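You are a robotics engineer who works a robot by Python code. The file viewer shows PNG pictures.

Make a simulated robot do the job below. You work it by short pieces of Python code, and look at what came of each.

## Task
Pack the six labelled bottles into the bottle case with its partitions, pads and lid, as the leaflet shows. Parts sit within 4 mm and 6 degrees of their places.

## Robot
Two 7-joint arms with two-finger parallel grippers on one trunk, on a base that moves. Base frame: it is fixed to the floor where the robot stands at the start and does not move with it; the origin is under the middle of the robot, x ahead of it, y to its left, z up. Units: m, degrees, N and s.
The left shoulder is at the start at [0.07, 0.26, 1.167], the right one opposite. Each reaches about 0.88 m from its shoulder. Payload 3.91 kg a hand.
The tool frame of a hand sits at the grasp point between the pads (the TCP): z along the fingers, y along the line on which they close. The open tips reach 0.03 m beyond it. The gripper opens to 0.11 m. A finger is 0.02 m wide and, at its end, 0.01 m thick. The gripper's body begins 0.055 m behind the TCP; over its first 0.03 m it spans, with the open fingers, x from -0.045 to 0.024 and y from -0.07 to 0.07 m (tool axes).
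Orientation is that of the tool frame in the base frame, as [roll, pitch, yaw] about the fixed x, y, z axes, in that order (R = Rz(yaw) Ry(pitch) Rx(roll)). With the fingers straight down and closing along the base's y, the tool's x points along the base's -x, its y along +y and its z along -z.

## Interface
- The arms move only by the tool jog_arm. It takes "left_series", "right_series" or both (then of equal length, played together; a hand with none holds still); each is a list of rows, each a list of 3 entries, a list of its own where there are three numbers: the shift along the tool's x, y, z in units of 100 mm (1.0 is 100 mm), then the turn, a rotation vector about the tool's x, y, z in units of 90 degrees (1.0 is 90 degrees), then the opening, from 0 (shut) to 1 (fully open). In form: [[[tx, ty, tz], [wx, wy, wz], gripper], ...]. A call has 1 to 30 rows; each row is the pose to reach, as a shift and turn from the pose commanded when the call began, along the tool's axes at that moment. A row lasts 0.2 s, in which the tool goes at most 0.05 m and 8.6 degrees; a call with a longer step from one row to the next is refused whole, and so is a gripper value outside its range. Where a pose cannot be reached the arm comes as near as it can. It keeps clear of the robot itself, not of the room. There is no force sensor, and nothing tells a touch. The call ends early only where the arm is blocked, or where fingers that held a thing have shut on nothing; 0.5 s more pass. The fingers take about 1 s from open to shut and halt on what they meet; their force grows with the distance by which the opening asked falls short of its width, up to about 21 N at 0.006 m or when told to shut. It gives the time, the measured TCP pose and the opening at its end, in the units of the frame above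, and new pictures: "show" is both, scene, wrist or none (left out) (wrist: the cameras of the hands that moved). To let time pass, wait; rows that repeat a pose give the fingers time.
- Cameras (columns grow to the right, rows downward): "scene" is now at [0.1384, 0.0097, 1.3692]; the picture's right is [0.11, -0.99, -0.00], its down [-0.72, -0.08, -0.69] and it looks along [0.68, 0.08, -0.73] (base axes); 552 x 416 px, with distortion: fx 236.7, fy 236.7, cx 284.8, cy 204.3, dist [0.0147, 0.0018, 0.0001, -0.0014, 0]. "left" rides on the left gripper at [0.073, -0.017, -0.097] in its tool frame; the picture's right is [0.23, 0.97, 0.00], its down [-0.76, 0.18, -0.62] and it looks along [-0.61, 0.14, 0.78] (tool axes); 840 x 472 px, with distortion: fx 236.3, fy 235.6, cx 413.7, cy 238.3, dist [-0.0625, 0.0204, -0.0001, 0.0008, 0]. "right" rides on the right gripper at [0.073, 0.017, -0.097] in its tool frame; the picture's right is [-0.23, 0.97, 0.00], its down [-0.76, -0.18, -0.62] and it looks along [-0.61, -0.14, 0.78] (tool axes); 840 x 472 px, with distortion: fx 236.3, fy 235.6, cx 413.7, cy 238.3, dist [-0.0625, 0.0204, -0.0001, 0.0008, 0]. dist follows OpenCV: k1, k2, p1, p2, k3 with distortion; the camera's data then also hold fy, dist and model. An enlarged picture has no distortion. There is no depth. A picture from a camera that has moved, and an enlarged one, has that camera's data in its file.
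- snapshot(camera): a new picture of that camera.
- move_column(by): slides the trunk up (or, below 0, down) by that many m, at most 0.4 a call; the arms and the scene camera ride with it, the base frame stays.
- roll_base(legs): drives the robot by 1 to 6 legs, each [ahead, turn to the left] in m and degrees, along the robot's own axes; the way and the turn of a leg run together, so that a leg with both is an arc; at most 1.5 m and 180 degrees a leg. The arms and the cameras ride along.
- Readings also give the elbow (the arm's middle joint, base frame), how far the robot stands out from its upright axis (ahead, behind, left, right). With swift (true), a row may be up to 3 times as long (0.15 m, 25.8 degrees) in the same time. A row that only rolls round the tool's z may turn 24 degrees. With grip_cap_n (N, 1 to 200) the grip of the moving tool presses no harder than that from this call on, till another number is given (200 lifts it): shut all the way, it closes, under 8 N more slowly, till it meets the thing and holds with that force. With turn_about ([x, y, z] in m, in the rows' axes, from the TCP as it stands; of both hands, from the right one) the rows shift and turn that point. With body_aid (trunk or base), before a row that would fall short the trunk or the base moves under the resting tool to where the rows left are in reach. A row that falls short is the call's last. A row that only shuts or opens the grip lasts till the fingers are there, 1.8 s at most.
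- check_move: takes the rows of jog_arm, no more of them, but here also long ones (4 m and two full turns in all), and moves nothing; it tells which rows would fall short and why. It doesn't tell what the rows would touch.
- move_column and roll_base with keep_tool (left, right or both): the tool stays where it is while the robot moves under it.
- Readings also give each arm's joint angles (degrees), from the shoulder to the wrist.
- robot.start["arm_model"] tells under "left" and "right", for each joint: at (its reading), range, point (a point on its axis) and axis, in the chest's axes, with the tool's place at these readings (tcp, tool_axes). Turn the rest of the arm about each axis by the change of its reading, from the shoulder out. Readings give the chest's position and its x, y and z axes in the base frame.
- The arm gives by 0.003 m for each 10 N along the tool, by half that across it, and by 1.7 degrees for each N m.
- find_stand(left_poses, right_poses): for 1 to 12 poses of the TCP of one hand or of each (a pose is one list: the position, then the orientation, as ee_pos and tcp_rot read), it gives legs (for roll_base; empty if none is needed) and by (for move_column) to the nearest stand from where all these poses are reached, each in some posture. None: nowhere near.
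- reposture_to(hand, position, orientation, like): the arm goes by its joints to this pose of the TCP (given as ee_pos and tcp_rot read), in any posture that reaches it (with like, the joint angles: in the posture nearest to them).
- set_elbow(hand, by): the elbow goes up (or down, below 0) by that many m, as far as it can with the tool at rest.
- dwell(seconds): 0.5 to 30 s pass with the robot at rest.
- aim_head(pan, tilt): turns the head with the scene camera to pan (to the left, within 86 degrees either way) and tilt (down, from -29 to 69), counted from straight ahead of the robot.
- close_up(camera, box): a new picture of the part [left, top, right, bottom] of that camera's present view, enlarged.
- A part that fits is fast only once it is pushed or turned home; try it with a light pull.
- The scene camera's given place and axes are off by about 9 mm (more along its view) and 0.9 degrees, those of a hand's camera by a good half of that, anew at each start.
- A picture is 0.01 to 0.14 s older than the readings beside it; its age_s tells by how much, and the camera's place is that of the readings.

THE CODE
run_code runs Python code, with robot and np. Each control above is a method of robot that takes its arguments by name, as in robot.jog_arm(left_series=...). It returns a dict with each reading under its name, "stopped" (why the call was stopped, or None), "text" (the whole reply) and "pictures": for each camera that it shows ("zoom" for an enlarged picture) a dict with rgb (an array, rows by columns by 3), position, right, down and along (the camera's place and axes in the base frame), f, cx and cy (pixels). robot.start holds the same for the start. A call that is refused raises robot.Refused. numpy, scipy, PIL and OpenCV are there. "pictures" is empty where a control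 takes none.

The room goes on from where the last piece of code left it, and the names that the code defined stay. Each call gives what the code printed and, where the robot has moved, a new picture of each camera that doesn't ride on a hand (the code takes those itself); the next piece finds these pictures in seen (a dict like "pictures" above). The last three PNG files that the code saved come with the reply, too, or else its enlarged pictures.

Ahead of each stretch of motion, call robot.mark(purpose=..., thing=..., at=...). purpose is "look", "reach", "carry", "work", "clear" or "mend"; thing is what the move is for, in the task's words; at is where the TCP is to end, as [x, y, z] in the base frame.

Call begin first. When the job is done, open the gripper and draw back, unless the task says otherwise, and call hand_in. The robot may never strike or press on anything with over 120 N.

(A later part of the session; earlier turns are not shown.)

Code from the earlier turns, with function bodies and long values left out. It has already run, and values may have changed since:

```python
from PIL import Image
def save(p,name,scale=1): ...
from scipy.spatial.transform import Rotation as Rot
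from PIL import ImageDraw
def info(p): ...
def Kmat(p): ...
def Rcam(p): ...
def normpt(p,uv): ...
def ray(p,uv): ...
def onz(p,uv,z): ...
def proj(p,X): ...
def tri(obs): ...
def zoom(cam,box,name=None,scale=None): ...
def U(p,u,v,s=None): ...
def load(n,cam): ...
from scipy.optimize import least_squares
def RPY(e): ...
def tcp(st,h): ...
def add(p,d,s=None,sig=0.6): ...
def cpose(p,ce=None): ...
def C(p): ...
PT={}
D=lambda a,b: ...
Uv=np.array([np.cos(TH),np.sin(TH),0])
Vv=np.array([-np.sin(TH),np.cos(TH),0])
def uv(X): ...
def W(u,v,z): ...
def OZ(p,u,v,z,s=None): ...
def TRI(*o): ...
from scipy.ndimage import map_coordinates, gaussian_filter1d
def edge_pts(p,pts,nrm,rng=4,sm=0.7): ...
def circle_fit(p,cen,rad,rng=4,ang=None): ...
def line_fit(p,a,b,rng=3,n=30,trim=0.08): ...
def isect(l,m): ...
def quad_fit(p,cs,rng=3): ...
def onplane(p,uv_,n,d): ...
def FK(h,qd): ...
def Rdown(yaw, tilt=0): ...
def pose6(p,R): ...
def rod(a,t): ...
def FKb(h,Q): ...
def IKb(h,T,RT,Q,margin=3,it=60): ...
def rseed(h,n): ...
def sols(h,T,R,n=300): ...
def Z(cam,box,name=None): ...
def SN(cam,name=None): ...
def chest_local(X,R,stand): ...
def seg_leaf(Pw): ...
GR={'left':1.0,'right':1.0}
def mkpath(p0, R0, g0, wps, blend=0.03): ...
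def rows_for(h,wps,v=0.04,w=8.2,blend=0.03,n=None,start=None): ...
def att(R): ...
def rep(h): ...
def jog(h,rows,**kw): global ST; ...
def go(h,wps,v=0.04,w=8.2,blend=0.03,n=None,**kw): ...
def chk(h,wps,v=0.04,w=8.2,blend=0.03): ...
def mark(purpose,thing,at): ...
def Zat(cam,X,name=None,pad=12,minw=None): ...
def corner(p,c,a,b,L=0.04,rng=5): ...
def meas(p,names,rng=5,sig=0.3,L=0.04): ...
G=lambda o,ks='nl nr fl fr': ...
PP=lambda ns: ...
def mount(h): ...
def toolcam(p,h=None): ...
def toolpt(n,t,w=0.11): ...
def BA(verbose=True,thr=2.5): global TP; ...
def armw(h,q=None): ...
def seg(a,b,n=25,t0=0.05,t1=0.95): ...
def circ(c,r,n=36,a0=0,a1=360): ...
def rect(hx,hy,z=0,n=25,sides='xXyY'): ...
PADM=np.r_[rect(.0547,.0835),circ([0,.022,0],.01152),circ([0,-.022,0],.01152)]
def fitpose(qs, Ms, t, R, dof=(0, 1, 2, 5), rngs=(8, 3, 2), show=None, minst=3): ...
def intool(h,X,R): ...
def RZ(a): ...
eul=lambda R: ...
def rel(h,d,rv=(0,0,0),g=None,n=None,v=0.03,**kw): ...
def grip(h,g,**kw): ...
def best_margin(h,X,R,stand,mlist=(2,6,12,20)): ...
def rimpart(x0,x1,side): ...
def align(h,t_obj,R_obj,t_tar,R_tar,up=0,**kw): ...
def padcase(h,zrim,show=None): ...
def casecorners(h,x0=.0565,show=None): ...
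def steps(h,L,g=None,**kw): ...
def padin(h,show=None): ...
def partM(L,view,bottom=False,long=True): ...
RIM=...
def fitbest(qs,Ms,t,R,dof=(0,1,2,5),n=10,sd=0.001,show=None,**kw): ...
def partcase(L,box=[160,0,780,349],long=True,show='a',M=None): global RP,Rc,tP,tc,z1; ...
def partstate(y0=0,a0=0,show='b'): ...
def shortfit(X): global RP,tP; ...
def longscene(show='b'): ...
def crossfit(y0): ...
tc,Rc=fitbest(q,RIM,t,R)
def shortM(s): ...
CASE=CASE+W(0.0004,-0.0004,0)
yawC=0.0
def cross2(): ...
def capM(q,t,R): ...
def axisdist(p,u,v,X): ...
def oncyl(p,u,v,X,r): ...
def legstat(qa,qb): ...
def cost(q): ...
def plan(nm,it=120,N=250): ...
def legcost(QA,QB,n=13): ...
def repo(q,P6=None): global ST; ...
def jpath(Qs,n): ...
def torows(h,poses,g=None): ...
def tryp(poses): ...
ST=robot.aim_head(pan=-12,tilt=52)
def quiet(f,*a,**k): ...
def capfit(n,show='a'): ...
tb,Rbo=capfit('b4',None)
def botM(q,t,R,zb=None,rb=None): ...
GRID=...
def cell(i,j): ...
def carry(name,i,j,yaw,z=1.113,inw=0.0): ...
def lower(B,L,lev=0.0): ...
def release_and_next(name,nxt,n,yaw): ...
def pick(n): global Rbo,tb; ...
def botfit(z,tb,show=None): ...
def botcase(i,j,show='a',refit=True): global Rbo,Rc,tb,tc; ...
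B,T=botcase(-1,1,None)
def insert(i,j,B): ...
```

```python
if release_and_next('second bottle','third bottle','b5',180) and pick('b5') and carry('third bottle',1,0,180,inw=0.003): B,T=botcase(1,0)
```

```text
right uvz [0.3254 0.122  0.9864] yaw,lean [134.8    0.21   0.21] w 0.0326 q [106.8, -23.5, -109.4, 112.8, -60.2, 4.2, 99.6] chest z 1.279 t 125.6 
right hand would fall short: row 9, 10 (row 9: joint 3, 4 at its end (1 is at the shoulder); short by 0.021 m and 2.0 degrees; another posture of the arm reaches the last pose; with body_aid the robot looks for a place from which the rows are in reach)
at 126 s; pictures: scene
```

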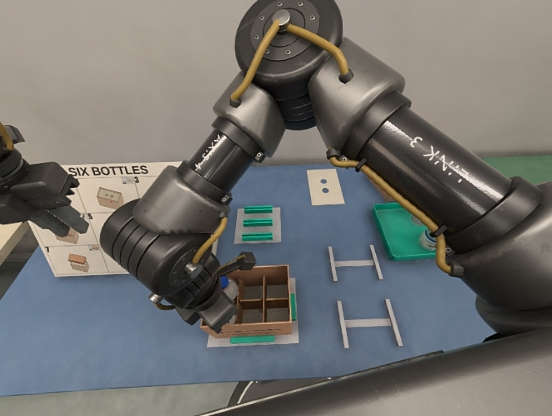

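```python
def release_and_next(name,nxt,n,yaw):
    p,R=tcp(ST,'right')
    if GR['right']==0: mark('clear',name,p*[1,1,0]+[0,0,1.04]);grip('right',0.0325/0.11)
    mark('reach',nxt,PT[n]+[0,0,.014]);p,R=tcp(ST,'right');u=uv(PT[n]);y0=att(R)[0]%360
    wp=[(p*[1,1,0]+[0,0,1.04],),(W(.485,-.17,1.035),Rdown((yaw+y0)/2),0.048/.11),(W(u[0],u[1]+.02,1.022),Rdown(yaw)),(PT[n]+[0,0,.046],)]
    t=robot.check_move(right_series=rows_for('right',wp,v=.045))['text'];print(t)
    if 'short' in t: return False
    go('right',wp,v=.045,blend=0.02);return True
if release_and_next('second bottle','third bottle','b5',180) and pick('b5') and carry('third bottle',1,0,180,inw=0.003): B,T=botcase(1,0)
```

```text
every row is in reach
right uvz [ 0.5136 -0.4296  1.0103] yaw,lean [-179.7   -0.     0.2] w 0.0465 q [122.6, 72.9, -132.3, 120.1, -75.9, 2.6, -36.7] chest z 1.2789 t 129.5 
readings [0.0004 0.0023 0.0461] [-0.2  0.   0. ]
  inliers 36 / 56 rms 0.21
cap [ 0.0006 -0.0007  0.0461]
move [ 0.0006 -0.0007  0.0321] [-0.12  0.    0.  ]
right uvz [ 0.5148 -0.4311  0.9792] yaw,lean [-179.9    0.    -0.5] w 0.0399 q [114.8, 72.3, -130.3, 118.6, -72.3, -1.5, -37.2] chest z 1.2791 t 130.8 
readings [-0.0008  0.0006  0.015 ] [ 0.5  0.  -0. ]
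  inliers 48 / 56 rms 0.24
cap [-0.0003  0.0003  0.015 ]
right uvz [ 0.5149 -0.4312  0.9791] yaw,lean [-179.9    0.    -0.5] w 0.0268 q [114.8, 72.3, -130.3, 118.5, -72.3, -1.5, -37.2] chest z 1.2791 t 131.3 
every row is in reach
right uvz [0.3748 0.0642 1.1178] yaw,lean [-179.7    0.2    0.3] w 0.0267 q [122.4, -6.0, -99.6, 121.8, -61.3, 20.1, 49.8] chest z 1.2781 t 135.4 
  outline inliers 32 / 80
bottle [-0.0004 -0.0001  0.015 ] [-0.    0.14 -0.  ]
readings [-0.0229 -0.      0.1409] [-0.3 -0.2  0.3]
  inliers 176 / 234 rms 0.23
case [-0.0247  0.0003  0.1417] [-0.3  -0.2  -0.04]
bottom off cell (mm) [ -4.1  -0.3 -15.8] top [  -4.8    0.2 -126.8]
at 135 s; pictures: scene, b.png, a.png
```

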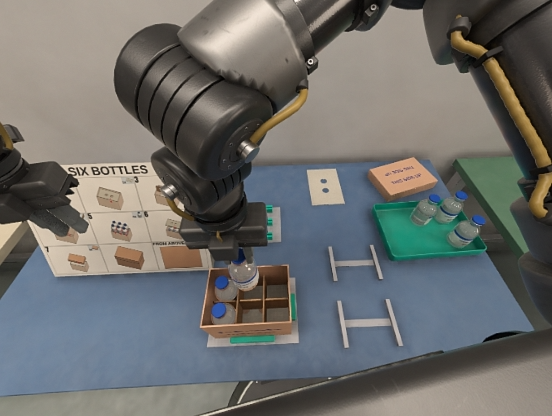

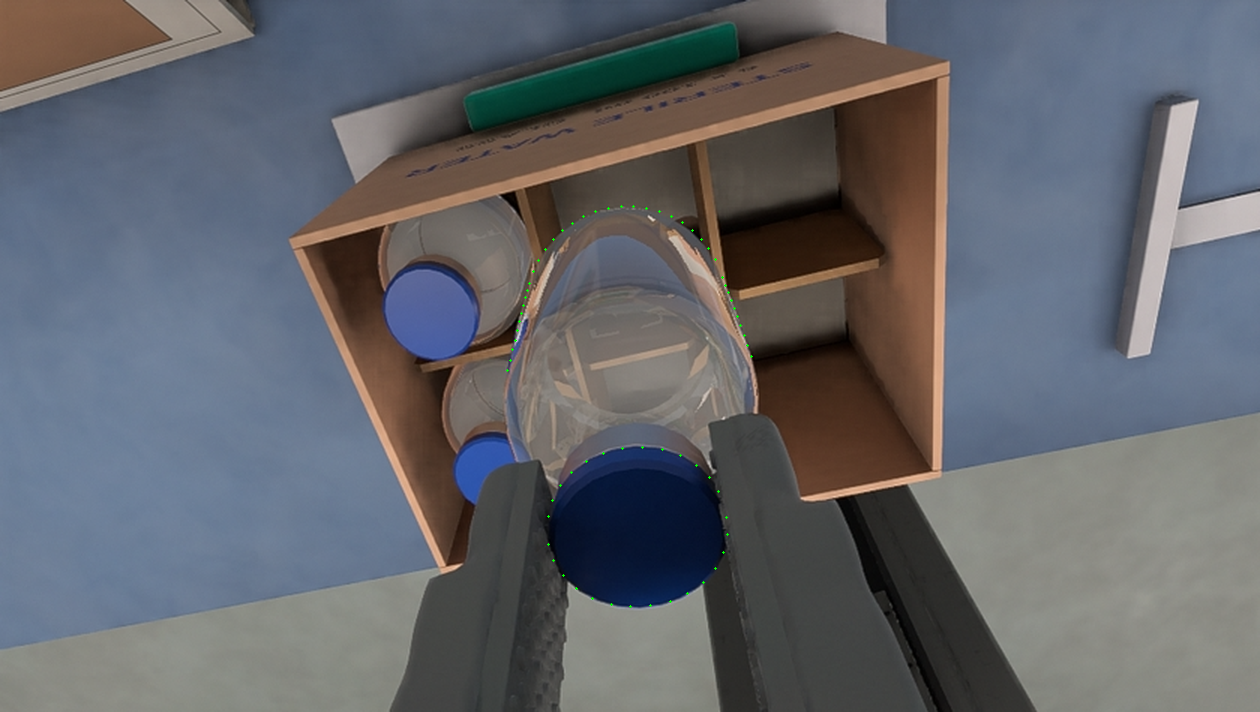

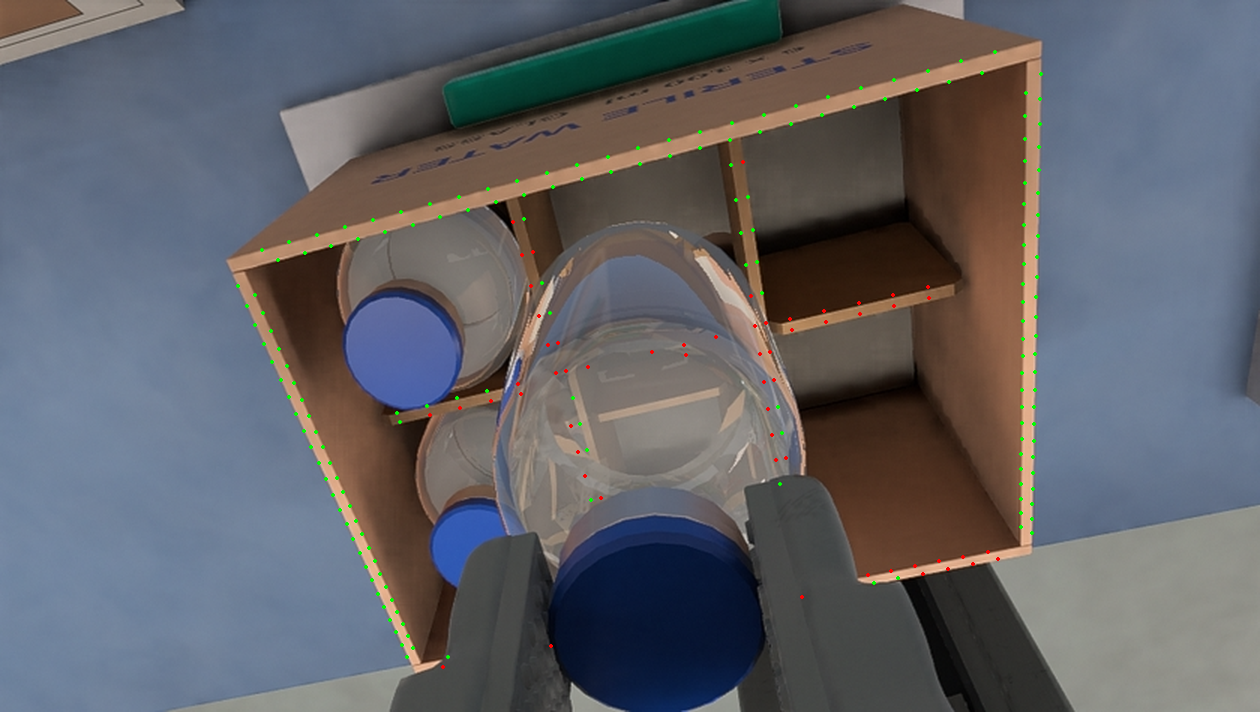

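```python
def seated(): h=ST['right_ee_pos'][2]-tb[2];print('cap height',h);return h<0.9738
if insert(1,0,B) and seated() and release_and_next('third bottle','fourth bottle','b2',180) and pick('b2') and carry('fourth bottle',-1,0,180,inw=0.003): B,T=botcase(-1,0)
```

```text
right uvz [0.381  0.063  1.0495] yaw,lean [-179.8    0.2    0.3] w 0.0267 q [114.0, -8.9, -106.2, 121.2, -60.8, 10.0, 48.7] chest z 1.2781 t 137.2 
readings [-0.0288 -0.0016  0.0725] [-0.3 -0.2  0.2]
  inliers 185 / 227 rms 0.33
case [-0.0294 -0.0003  0.0723] [-0.3  -0.2  -0.06]
bottom off cell (mm) [ 0.8 -0.  53.6] top [  0.1   0.6 -57.4]
  inliers 42 / 56 rms 0.27
right uvz [0.3807 0.0648 0.9846] yaw,lean [-179.8   -0.     0.4] w 0.0267 q [106.8, -11.9, -113.4, 118.7, -58.7, 1.9, 47.1] chest z 1.2786 t 138.6 
cap height 0.969579405678615
right uvz [0.3807 0.0649 0.9845] yaw,lean [-179.8   -0.     0.4] w 0.0327 q [106.8, -11.9, -113.4, 118.6, -58.7, 1.9, 47.0] chest z 1.2786 t 139.4 
every row is in reach
right uvz [ 0.5903 -0.436   1.0129] yaw,lean [179.9  -0.   -0.2] w 0.0477 q [118.0, 63.1, -132.1, 102.8, -71.2, 8.2, -43.7] chest z 1.2793 t 143.1 
readings [ 0.0026 -0.002   0.0487] [0.2 0.  0. ]
  inliers 39 / 56 rms 0.21
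cap [ 0.0033 -0.0019  0.0487]
move [ 0.0033 -0.0019  0.0347] [0.12 0.   0.  ]
right uvz [ 0.594  -0.4344  0.9783] yaw,lean [179.7  -0.2  -0.5] w 0.041 q [110.7, 62.8, -129.2, 100.7, -68.5, 5.3, -44.5] chest z 1.2791 t 144.4 
readings [-0.001  -0.0003  0.0141] [0.5 0.2 0. ]
  inliers 38 / 56 rms 0.23
cap [-0.     -0.0003  0.0141]
right uvz [ 0.5941 -0.4343  0.9782] yaw,lean [179.7  -0.2  -0.5] w 0.0273 q [110.7, 62.7, -129.2, 100.7, -68.5, 5.2, -44.5] chest z 1.2791 t 145.2 
every row is in reach
right uvz [0.3256 0.0634 1.1192] yaw,lean [-179.8   -0.     0.3] w 0.0273 q [123.4, -10.2, -94.9, 127.5, -60.6, 18.8, 60.6] chest z 1.2795 t 149.7 
  outline inliers 52 / 80
bottle [-0.0003  0.0002  0.0141] [ 0.58 -0.05 -0.  ]
readings [ 0.0268 -0.0006  0.1423] [-0.3  0.   0.2]
  inliers 192 / 262 rms 0.27
case [ 0.0259 -0.0001  0.1421] [-0.3   0.    0.09]
bottom off cell (mm) [  2.4  -0.7 -17. ] top [   2.5    1.  -128. ]
at 150 s; pictures: scene, b.png, a.png
```

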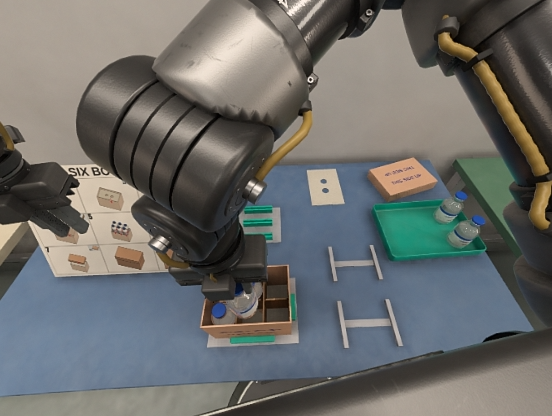

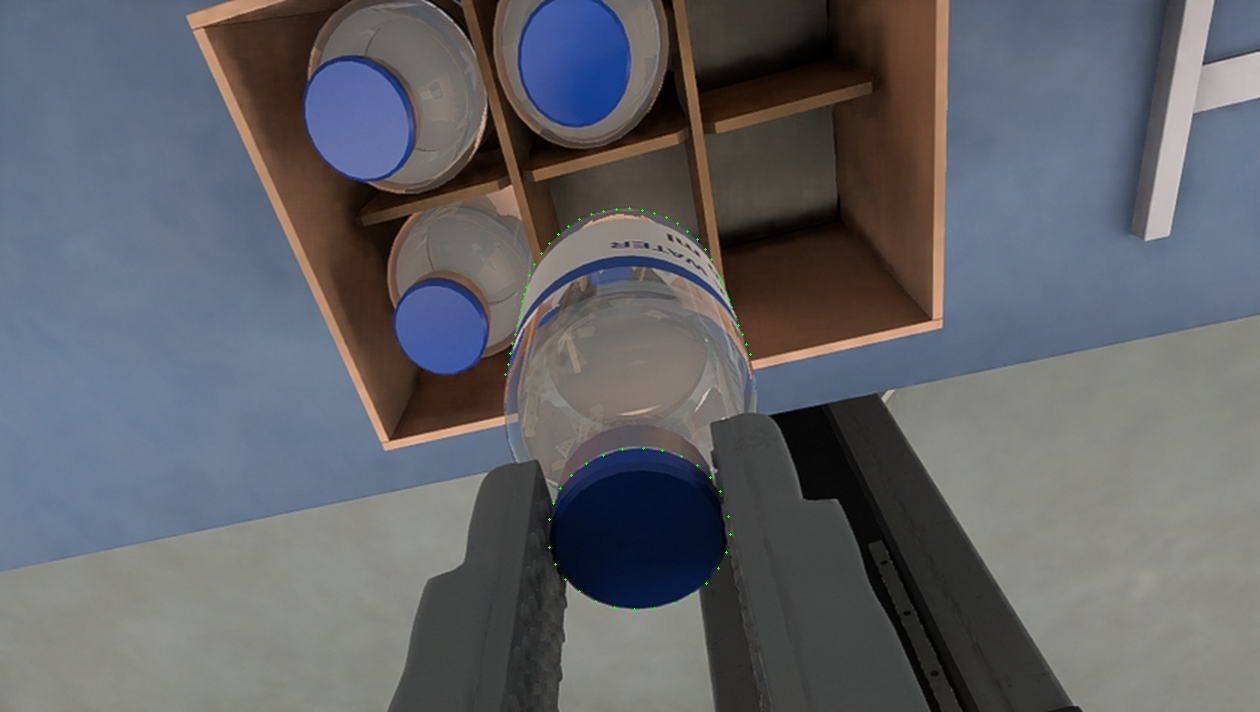

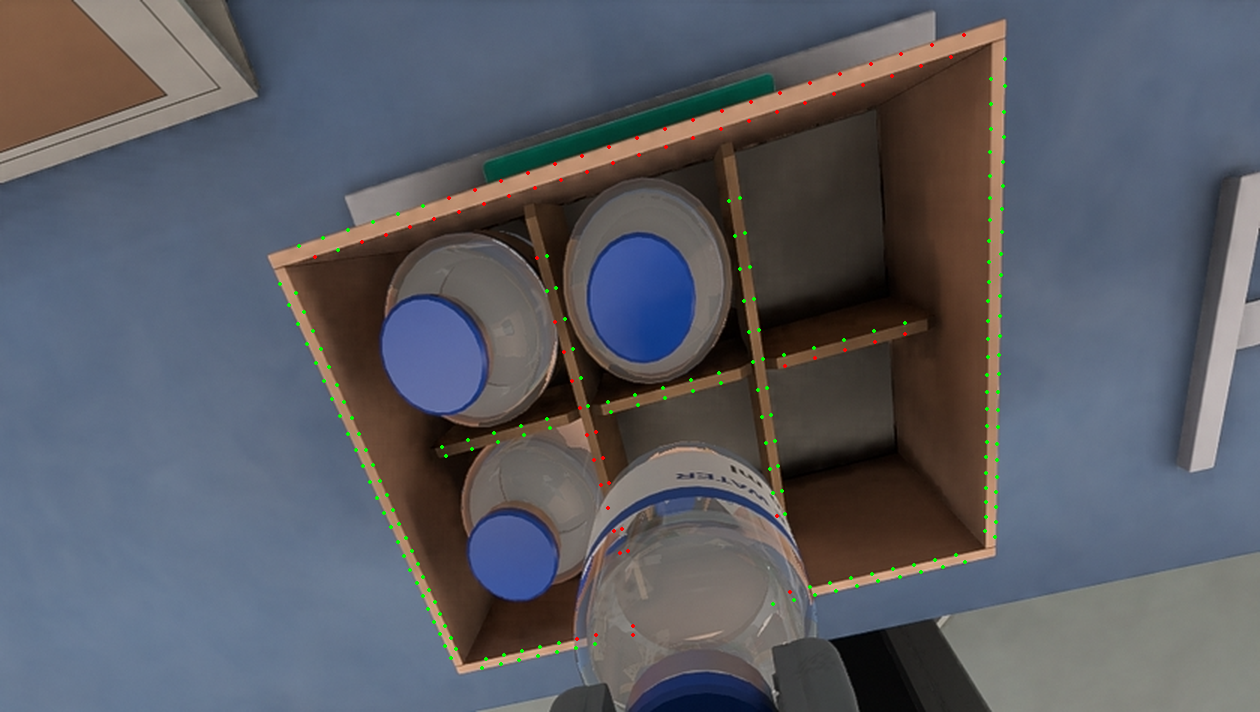

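```python
if insert(-1,0,B) and seated() and release_and_next('fourth bottle','fifth bottle','b6',135) and pick('b6') and carry('fifth bottle',1,-1,135,inw=0.003): B,T=botcase(1,-1)
```

```text
right uvz [0.324  0.0643 1.0476] yaw,lean [-179.8    0.1   -0.1] w 0.0273 q [115.6, -15.0, -103.1, 127.2, -59.7, 8.2, 60.8] chest z 1.279 t 151.6 
readings [ 0.0283 -0.0005  0.0708] [ 0.1 -0.1  0.2]
  inliers 194 / 242 rms 0.29
case [ 0.0284 -0.001   0.0719] [ 0.1  -0.1   0.02]
bottom off cell (mm) [-0.   0.2 53.3] top [ -0.1   1.2 -57.7]
  inliers 30 / 56 rms 0.31
right uvz [0.3234 0.0652 0.9868] yaw,lean [-179.7    0.1   -0.2] w 0.0273 q [107.3, -18.3, -110.9, 124.3, -59.4, -0.3, 58.7] chest z 1.2799 t 153.2 
cap height 0.9726637874915143
right uvz [0.324  0.0645 0.9845] yaw,lean [-179.8    0.    -0.2] w 0.032 q [107.1, -18.2, -111.0, 124.1, -59.3, -0.3, 58.5] chest z 1.2798 t 154.0 
every row is in reach
right uvz [ 0.5163 -0.5161  1.0113] yaw,lean [135.2    0.21  -0.07] w 0.0482 q [128.3, 81.4, -134.9, 108.6, -81.5, 2.7, -10.4] chest z 1.2802 t 158.1 
readings [-0.0012 -0.0021  0.0471] [-0.1 -0.2 -0. ]
  inliers 50 / 56 rms 0.26
cap [-0.0001 -0.0021  0.0471]
move [-0.0001 -0.0021  0.0331] [-0.06 -0.12 -0.  ]
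right uvz [ 0.517  -0.5133  0.9785] yaw,lean [135.2    0.14  -0.14] w 0.0412 q [117.7, 80.9, -130.4, 107.2, -76.2, 0.0, -10.8] chest z 1.2794 t 159.4 
readings [0.0004 0.0003 0.0143] [ 0.  -0.2  0. ]
  inliers 47 / 56 rms 0.33
cap [-0.0005  0.0005  0.0143]
right uvz [ 0.5183 -0.5138  0.9779] yaw,lean [135.2    0.21  -0.07] w 0.027 q [117.8, 80.9, -130.4, 107.2, -76.4, 0.1, -10.8] chest z 1.2794 t 160.2 
every row is in reach
right uvz [0.3797 0.0125 1.1181] yaw,lean [134.6   -0.14   0.28] w 0.027 q [122.0, 0.9, -99.7, 131.0, -61.6, 18.0, 96.9] chest z 1.2799 t 164.5 
  outline inliers 57 / 80
bottle [-0.     -0.0002  0.0143] [-0.41 -0.22  0.  ]
readings [-0.0557 -0.0171  0.1416] [ -0.28   0.14 -45.4 ]
  inliers 185 / 222 rms 0.24
case [-0.0554 -0.017   0.1411] [ -0.28   0.14 -45.64]
bottom off cell (mm) [ -2.7  -5.6 -15.4] top [  -1.6   -5.3 -126.4]
at 165 s; pictures: scene, b.png, a.png
```

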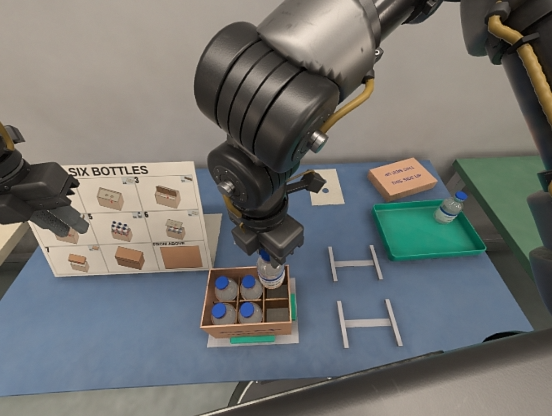

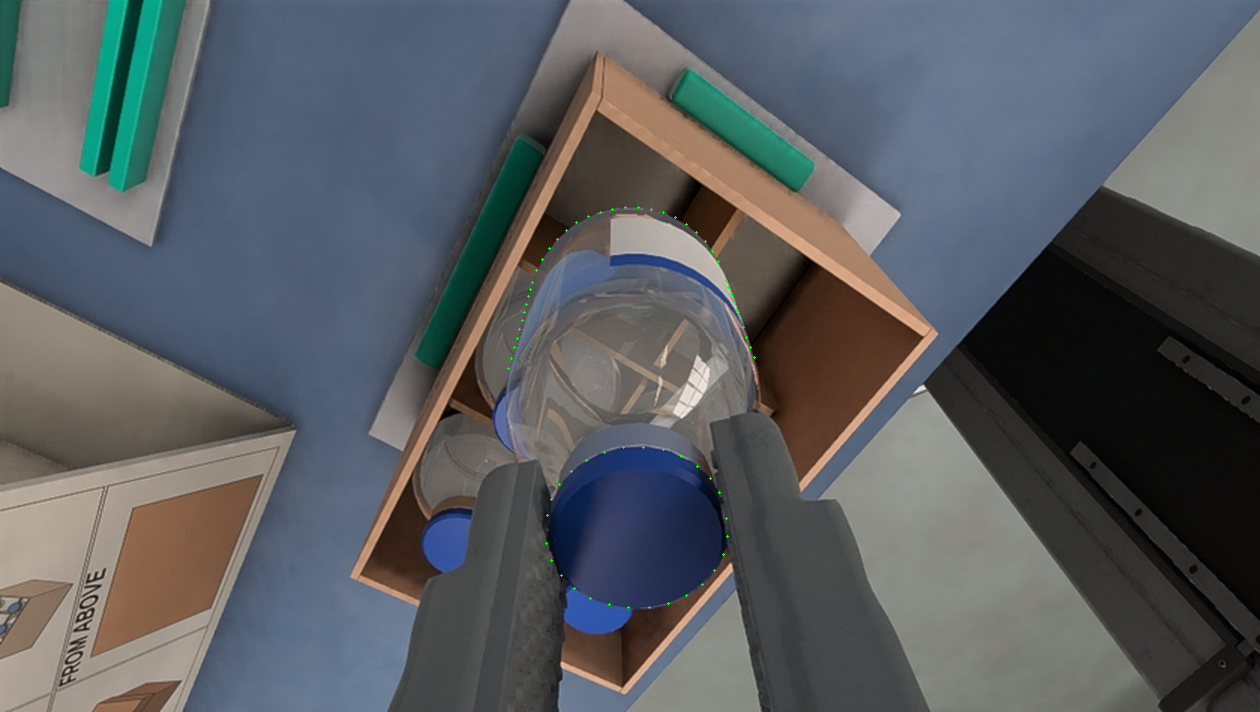

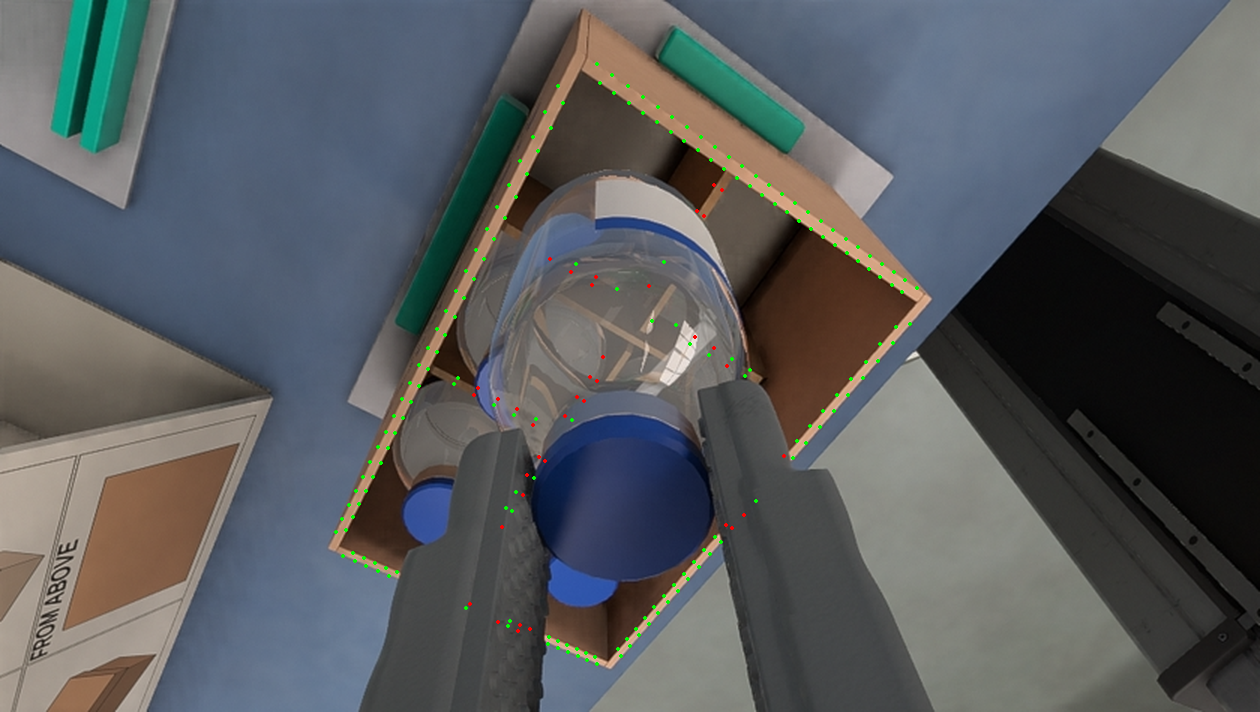

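```python
if insert(1,-1,B) and seated() and release_and_next('fifth bottle','sixth bottle','b3',180) and pick('b3') and carry('sixth bottle',-1,-1,225,inw=0.003): B,T=botcase(-1,-1)
```

```text
right uvz [0.382  0.0059 1.0482] yaw,lean [134.6   -0.14   0.28] w 0.027 q [112.9, -1.6, -106.3, 131.3, -62.2, 6.4, 96.1] chest z 1.2799 t 166.3 
readings [-0.0623 -0.0202  0.0717] [ -0.28   0.14 -45.4 ]
  inliers 158 / 217 rms 0.22
case [-0.0617 -0.0189  0.0722] [ -0.28   0.14 -45.66]
bottom off cell (mm) [ 0.1 -0.1 53.5] top [  1.2   0.2 -57.5]
  inliers 41 / 56 rms 0.29
right uvz [0.3815 0.0053 0.9862] yaw,lean [134.6   -0.14   0.28] w 0.027 q [104.9, -4.2, -113.3, 128.4, -61.5, -2.9, 93.8] chest z 1.2796 t 167.9 
cap height 0.9718989479239662
right uvz [0.381  0.0052 0.9867] yaw,lean [134.7    0.28   0.14] w 0.0324 q [105.0, -4.5, -113.3, 128.7, -61.7, -3.2, 94.4] chest z 1.2797 t 168.6 
every row is in reach
right uvz [ 0.5999 -0.5094  1.0109] yaw,lean [179.9  -0.1   0. ] w 0.0464 q [118.0, 67.2, -133.5, 90.6, -72.6, 10.3, -59.6] chest z 1.2797 t 172.3 
readings [-0.0006  0.0014  0.0467] [0.  0.1 0. ]
  inliers 51 / 56 rms 0.31
cap [-0.0022  0.0003  0.0467]
move [-0.0022  0.0003  0.0327] [0.   0.06 0.  ]
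right uvz [ 0.5986 -0.5101  0.977 ] yaw,lean [179.9  -0.2  -0.1] w 0.0417 q [110.9, 67.8, -130.0, 89.7, -69.7, 7.8, -60.0] chest z 1.2809 t 173.5 
readings [0.0007 0.0006 0.0128] [0.1 0.2 0. ]
  inliers 50 / 56 rms 0.28
cap [0.0003 0.0002 0.0128]
right uvz [ 0.5988 -0.5104  0.977 ] yaw,lean [179.9  -0.2  -0.1] w 0.0268 q [110.9, 67.8, -130.0, 89.6, -69.7, 7.9, -60.0] chest z 1.2808 t 174.5 
every row is in reach
right uvz [0.3242 0.0097 1.1167] yaw,lean [-135.1     0.28   -0.  ] w 0.0268 q [123.7, -4.5, -94.9, 138.1, -59.7, 16.4, 20.2] chest z 1.2799 t 179.2 
  outline inliers 63 / 80
bottle [ 0.0002 -0.0001  0.0128] [-0.21  0.14 -0.  ]
readings [ 0.0585 -0.0196  0.14  ] [ 0.   -0.28 44.9 ]
  inliers 187 / 226 rms 0.27
case [ 0.0584 -0.0197  0.1394] [ 0.   -0.28 44.38]
bottom off cell (mm) [  1.1  -2.5 -15.5] top [   0.1   -2.6 -126.5]
at 179 s; pictures: scene, b.png, a.png
```

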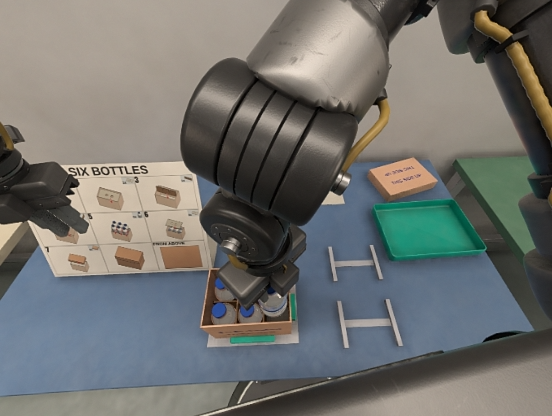

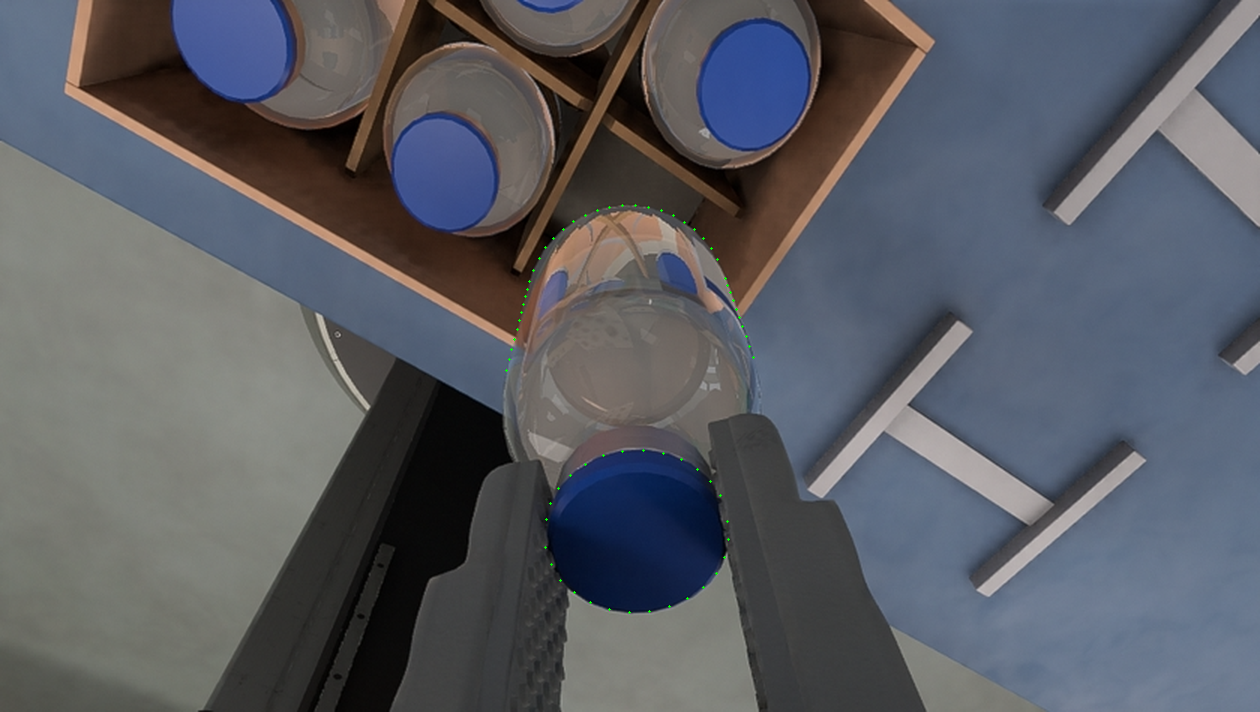

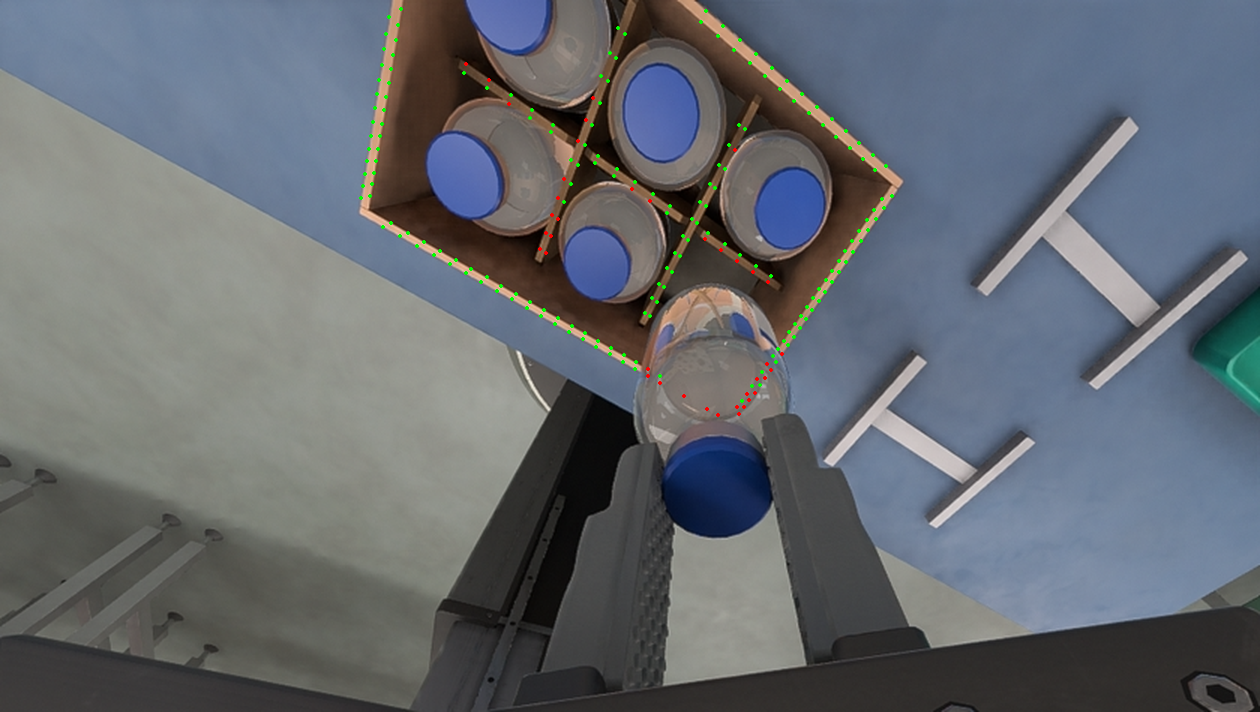

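```python
padR=(PT['padR_h1']+PT['padR_h2'])/2;d=PT['padR_fl']+PT['padR_fr']-PT['padR_nl']-PT['padR_nr'];yawR=np.degrees(np.arctan2(d@Vv,d@Uv));print(uv(padR),yawR)
if insert(-1,-1,B) and seated():
    p,R=tcp(ST,'right');mark('clear','sixth bottle',p*[1,1,0]+[0,0,1.04]);grip('right',0.0325/0.11)
    mark('reach','top pad',padR+[0,0,.0275]);p,R=tcp(ST,'right')
    wp=[(p*[1,1,0]+[0,0,1.04],),(W(.47,-.045,1.035),Rdown(180)),(padR+[0,0,.085],Rdown(90+yawR)),(padR+[0,0,.045],)]
    t=robot.check_move(right_series=rows_for('right',wp+[(padR+[0,0,.026],)],v=.045))['text'];print(t)
    if 'short' not in t:
        go('right',wp,v=.04,blend=.02)
        z1=Z('right',[220,100,570,297]);t,R=intool('right',padR,Rdown(90+yawR));print(t,eul(R))
        t1,R1=fitpose(toolcam(z1),PADM,t,R,dof=range(6),show='a');print(t1,eul(R1))
        zs=Zat('scene',PP(G('case')),'c.png',pad=8)
```

```text
[ 0.7537 -0.1655  0.8531] 0.784500637344425
right uvz [0.3255 0.0067 1.0462] yaw,lean [-134.6    -0.35    0.07] w 0.0268 q [113.9, -8.7, -103.1, 138.0, -61.2, 4.0, 19.2] chest z 1.2799 t 181.0 
readings [ 0.0605 -0.0212  0.0692] [-0.07  0.35 45.4 ]
  inliers 168 / 203 rms 0.26
case [ 0.0603 -0.0204  0.07  ] [-0.07  0.35 44.81]
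bottom off cell (mm) [ 0.5 -0.6 53.7] top [  0.7  -0.5 -57.3]
  inliers 45 / 55 rms 0.35
right uvz [0.3255 0.0071 0.983 ] yaw,lean [-134.6    -0.35    0.07] w 0.0268 q [105.3, -12.1, -111.9, 134.8, -61.3, -6.1, 16.6] chest z 1.2799 t 182.6 
cap height 0.9701736615074406
right uvz [0.3256 0.0073 0.9829] yaw,lean [-134.6    -0.35    0.07] w 0.0325 q [105.3, -12.1, -111.9, 134.7, -61.3, -6.0, 16.5] chest z 1.2799 t 183.1 
every row is in reach
right uvz [ 0.7511 -0.1671  0.8997] yaw,lean [90.4  0.2  0.1] w 0.0325 q [88.9, 13.9, -124.5, 49.7, -61.3, 20.7, 50.7] chest z 1.2803 t 187.8 
[-0.0015 -0.0025  0.0466] [-0.2   0.1  -0.38]
  inliers 129 / 136 rms 0.21
[-0.0022 -0.0019  0.0469] [-0.06 -0.03 -0.32]
at 188 s; pictures: scene, a.png, c.png
```

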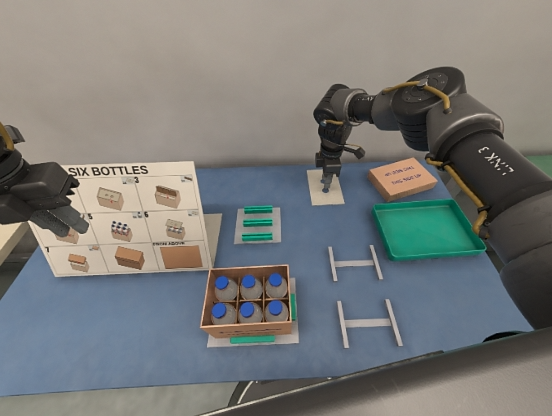

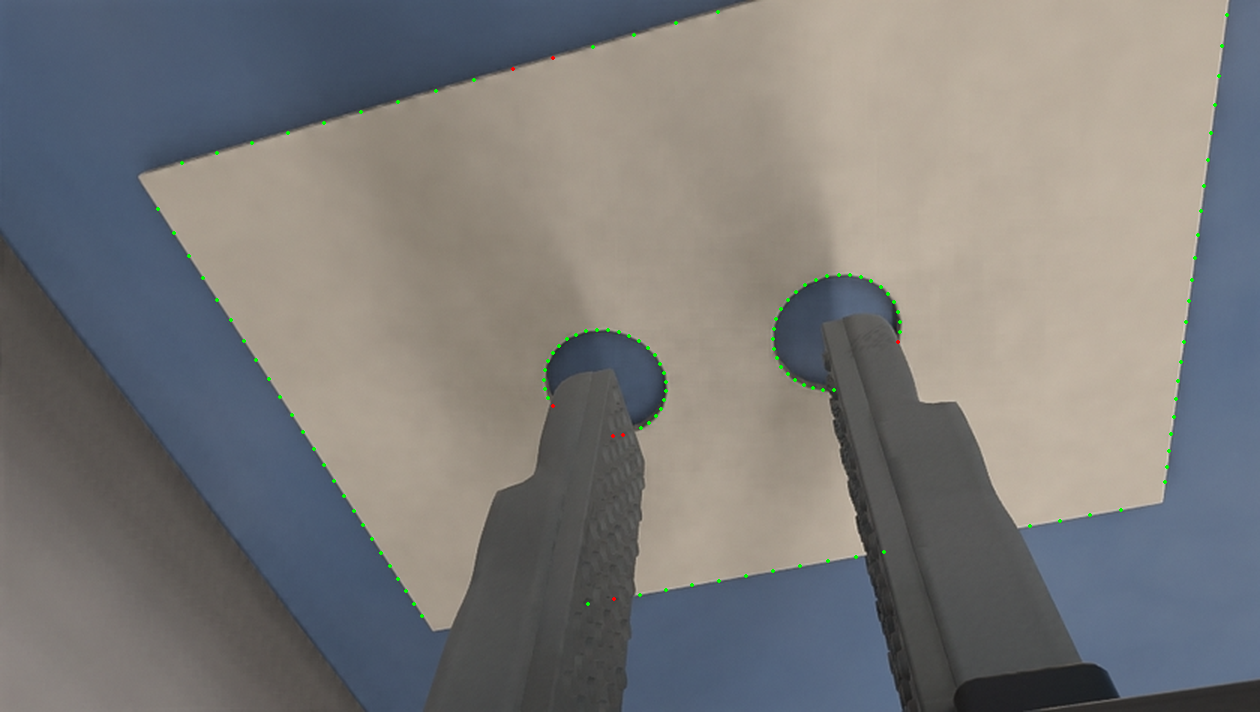

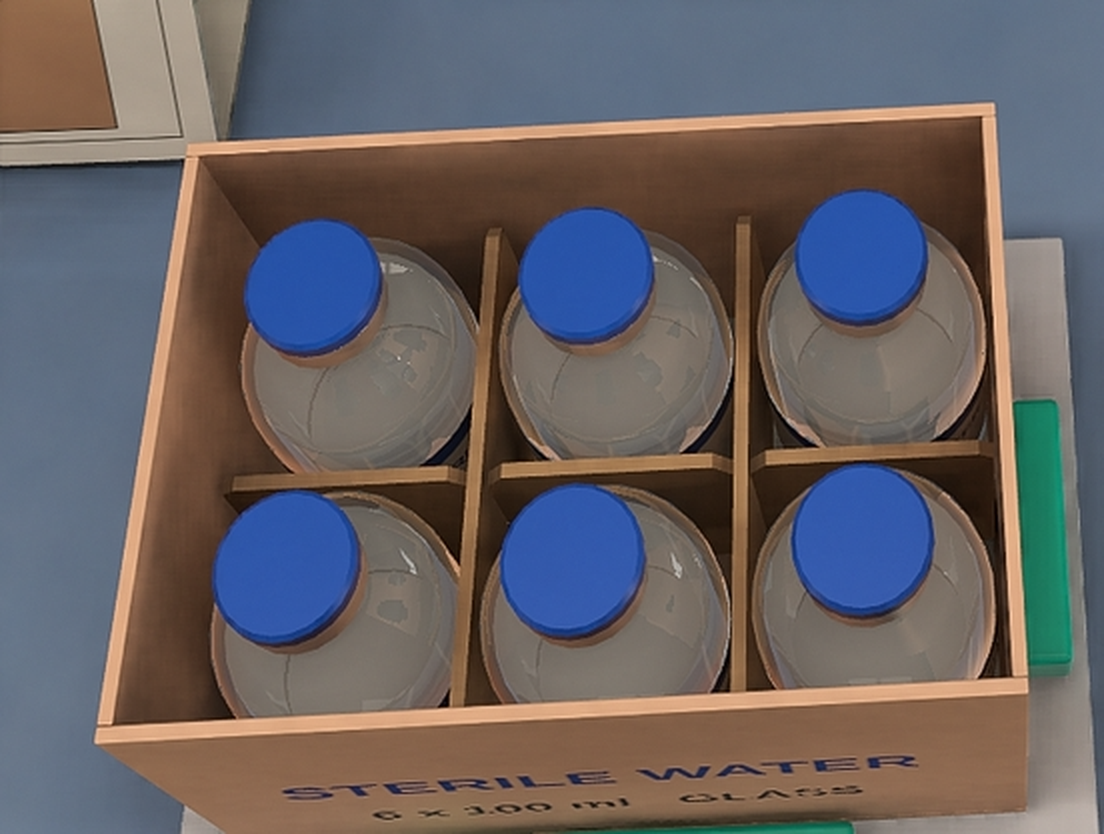

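```python
q=C(zs);t3,R3=fitbest(q,RIM,CASE,Rdown(180+yawC));print('scene case',uv(t3),att(R3))
zl=Zat('left',PP(G('case')),'b.png');ql=C(zl);t4,R4=fitbest(ql,RIM,CASE,Rdown(180+yawC));print('left case',uv(t4),att(R4))
ql['position']=ql['position']+t3-t4
for i in (1,-1):
    for j in (1,0,-1):
        t=t3+R3@[i*.0286,-j*.0573,.0065];t,_=quiet(fitpose,[q,ql],[capM(q,t,R3),capM(ql,t,R3)],t,R3,dof=(0,1,2),rngs=(6,3,2));print(i,j,((R3.T@(t-t3)-[i*.0286,-j*.0573,0])*1e3).round(1))
yawC=0.4
steps('right',[(-1.5,-1.3,4,0,0,-.2),(-2.1,-1.9,10,0,0,-.3),(-2.1,-1.9,14,0,0,-.3)])
z1=Z('right',[220,100,570,297]);t1,R1=fitpose(toolcam(z1),PADM,[0,0,.033],np.eye(3),dof=range(6),rngs=(10,4,2,2));print(t1,eul(R1))
```

```text
inliers 195 / 200 rms 0.3
scene case [0.3515 0.065  0.9783] [-179.5472    0.        0.    ]
  inliers 200 / 200 rms 0.23
left case [0.3517 0.0661 0.9779] [-179.5411    0.        0.    ]
1 1 [ 0.1 -1.2  5.4]
1 0 [-0.4 -0.8  5.4]
1 -1 [0.5 0.  5.6]
-1 1 [1.3 0.1 5.4]
-1 0 [-0.2 -0.8  5.4]
-1 -1 [ 0.7 -0.9  5. ]
right uvz [ 0.7539 -0.1665  0.8854] yaw,lean [90.9  0.2  0.1] w 0.0325 q [87.1, 12.4, -125.5, 46.4, -60.2, 21.7, 49.4] chest z 1.2803 t 188.8 
  inliers 114 / 124 rms 0.22
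[-0.0002  0.0004  0.0327] [-0.09 -0.    0.2 ]
at 189 s; pictures: scene, b.png
```

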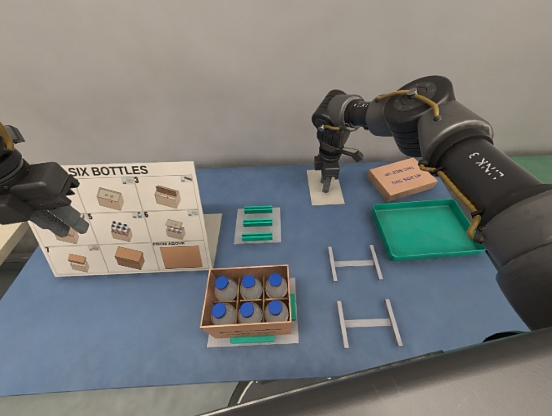

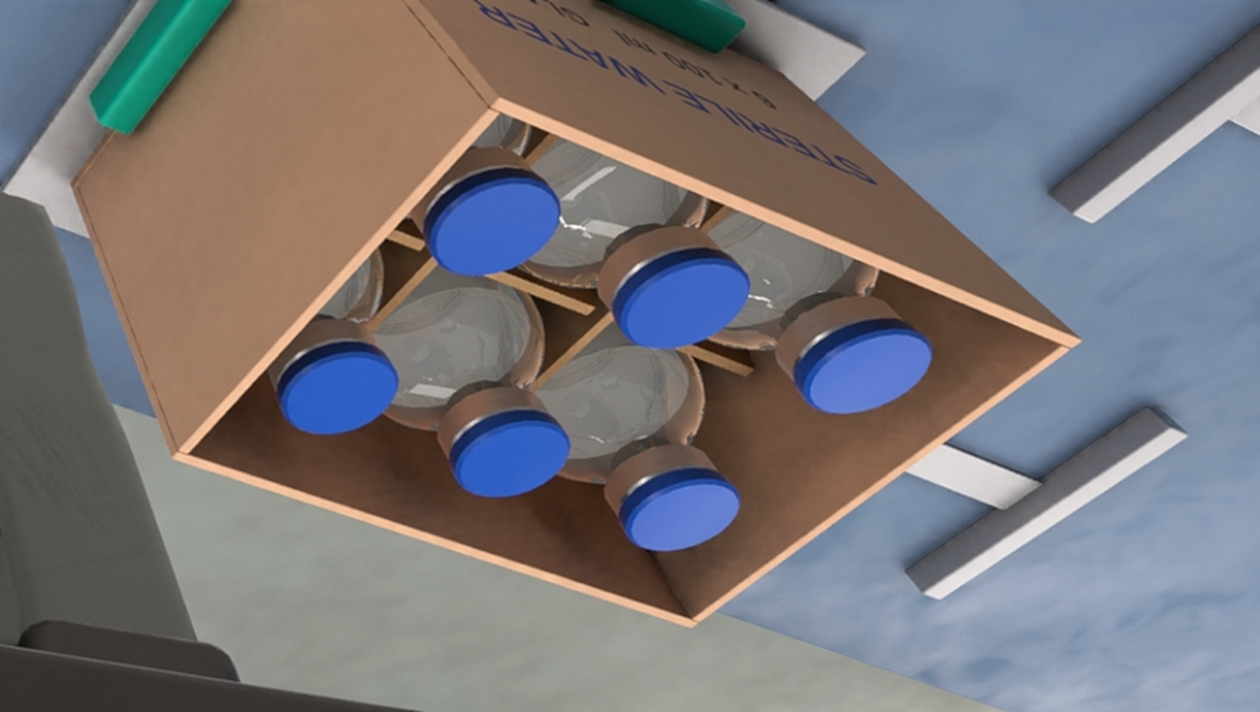

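```python
steps('right',[(-.2,.3,2,0,0,.1),(-.2,.3,4.5,0,0,.1),(-.2,.3,5.8,0,0,.1)])
z1=Z('right',[220,100,570,297]);t1,R1=fitpose(toolcam(z1),PADM,[0,0,.0275],np.eye(3),dof=range(6),rngs=(10,4,2,2));print(t1,eul(R1))
if t1[2]<0.0281:
    grip('right',0,grip_cap_n=10)
    if ST['right_gripper_width']>0.018:
        mark('carry','top pad',CASE*[1,1,0]+[0,0,1.001]);p,R=tcp(ST,'right')
        wp=[(p+[0,0,.05],),(W(.55,-.05,1.025),Rdown(140)),(CASE*[1,1,0]+[0,0,1.028],Rdown(180+yawC))]
        t=robot.check_move(right_series=rows_for('right',wp+[(CASE*[1,1,0]+[0,0,1.0],)]))['text'];print(t)
        if 'short' not in t:
            go('right',wp,v=.035)
            z1=Z('right',[160,30,620,289],'a.png');zs=Zat('scene',PP(G('case')),'b.png',pad=8);zl=Zat('left',PP(G('case')),'c.png',pad=20)
```

```text
right uvz [ 0.7537 -0.165   0.8801] yaw,lean [90.9  0.3  0.1] w 0.0325 q [86.5, 12.2, -125.5, 45.8, -59.8, 21.6, 49.3] chest z 1.2803 t 189.8 
  inliers 108 / 122 rms 0.24
[ 0.0007 -0.0004  0.0275] [-0.16  0.03  0.2 ]
right uvz [ 0.7539 -0.1653  0.88  ] yaw,lean [90.9  0.2  0. ] w 0.0204 q [86.5, 12.1, -125.6, 45.5, -59.9, 21.8, 49.2] chest z 1.2803 t 191.3 
every row is in reach
right uvz [0.3527 0.0652 1.0286] yaw,lean [-179.8   -0.3    0.1] w 0.0204 q [108.7, -12.0, -103.9, 123.0, -65.0, 6.1, 53.4] chest z 1.2798 t 195.2
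at 195 s; pictures: scene, a.png, b.png, c.png
```

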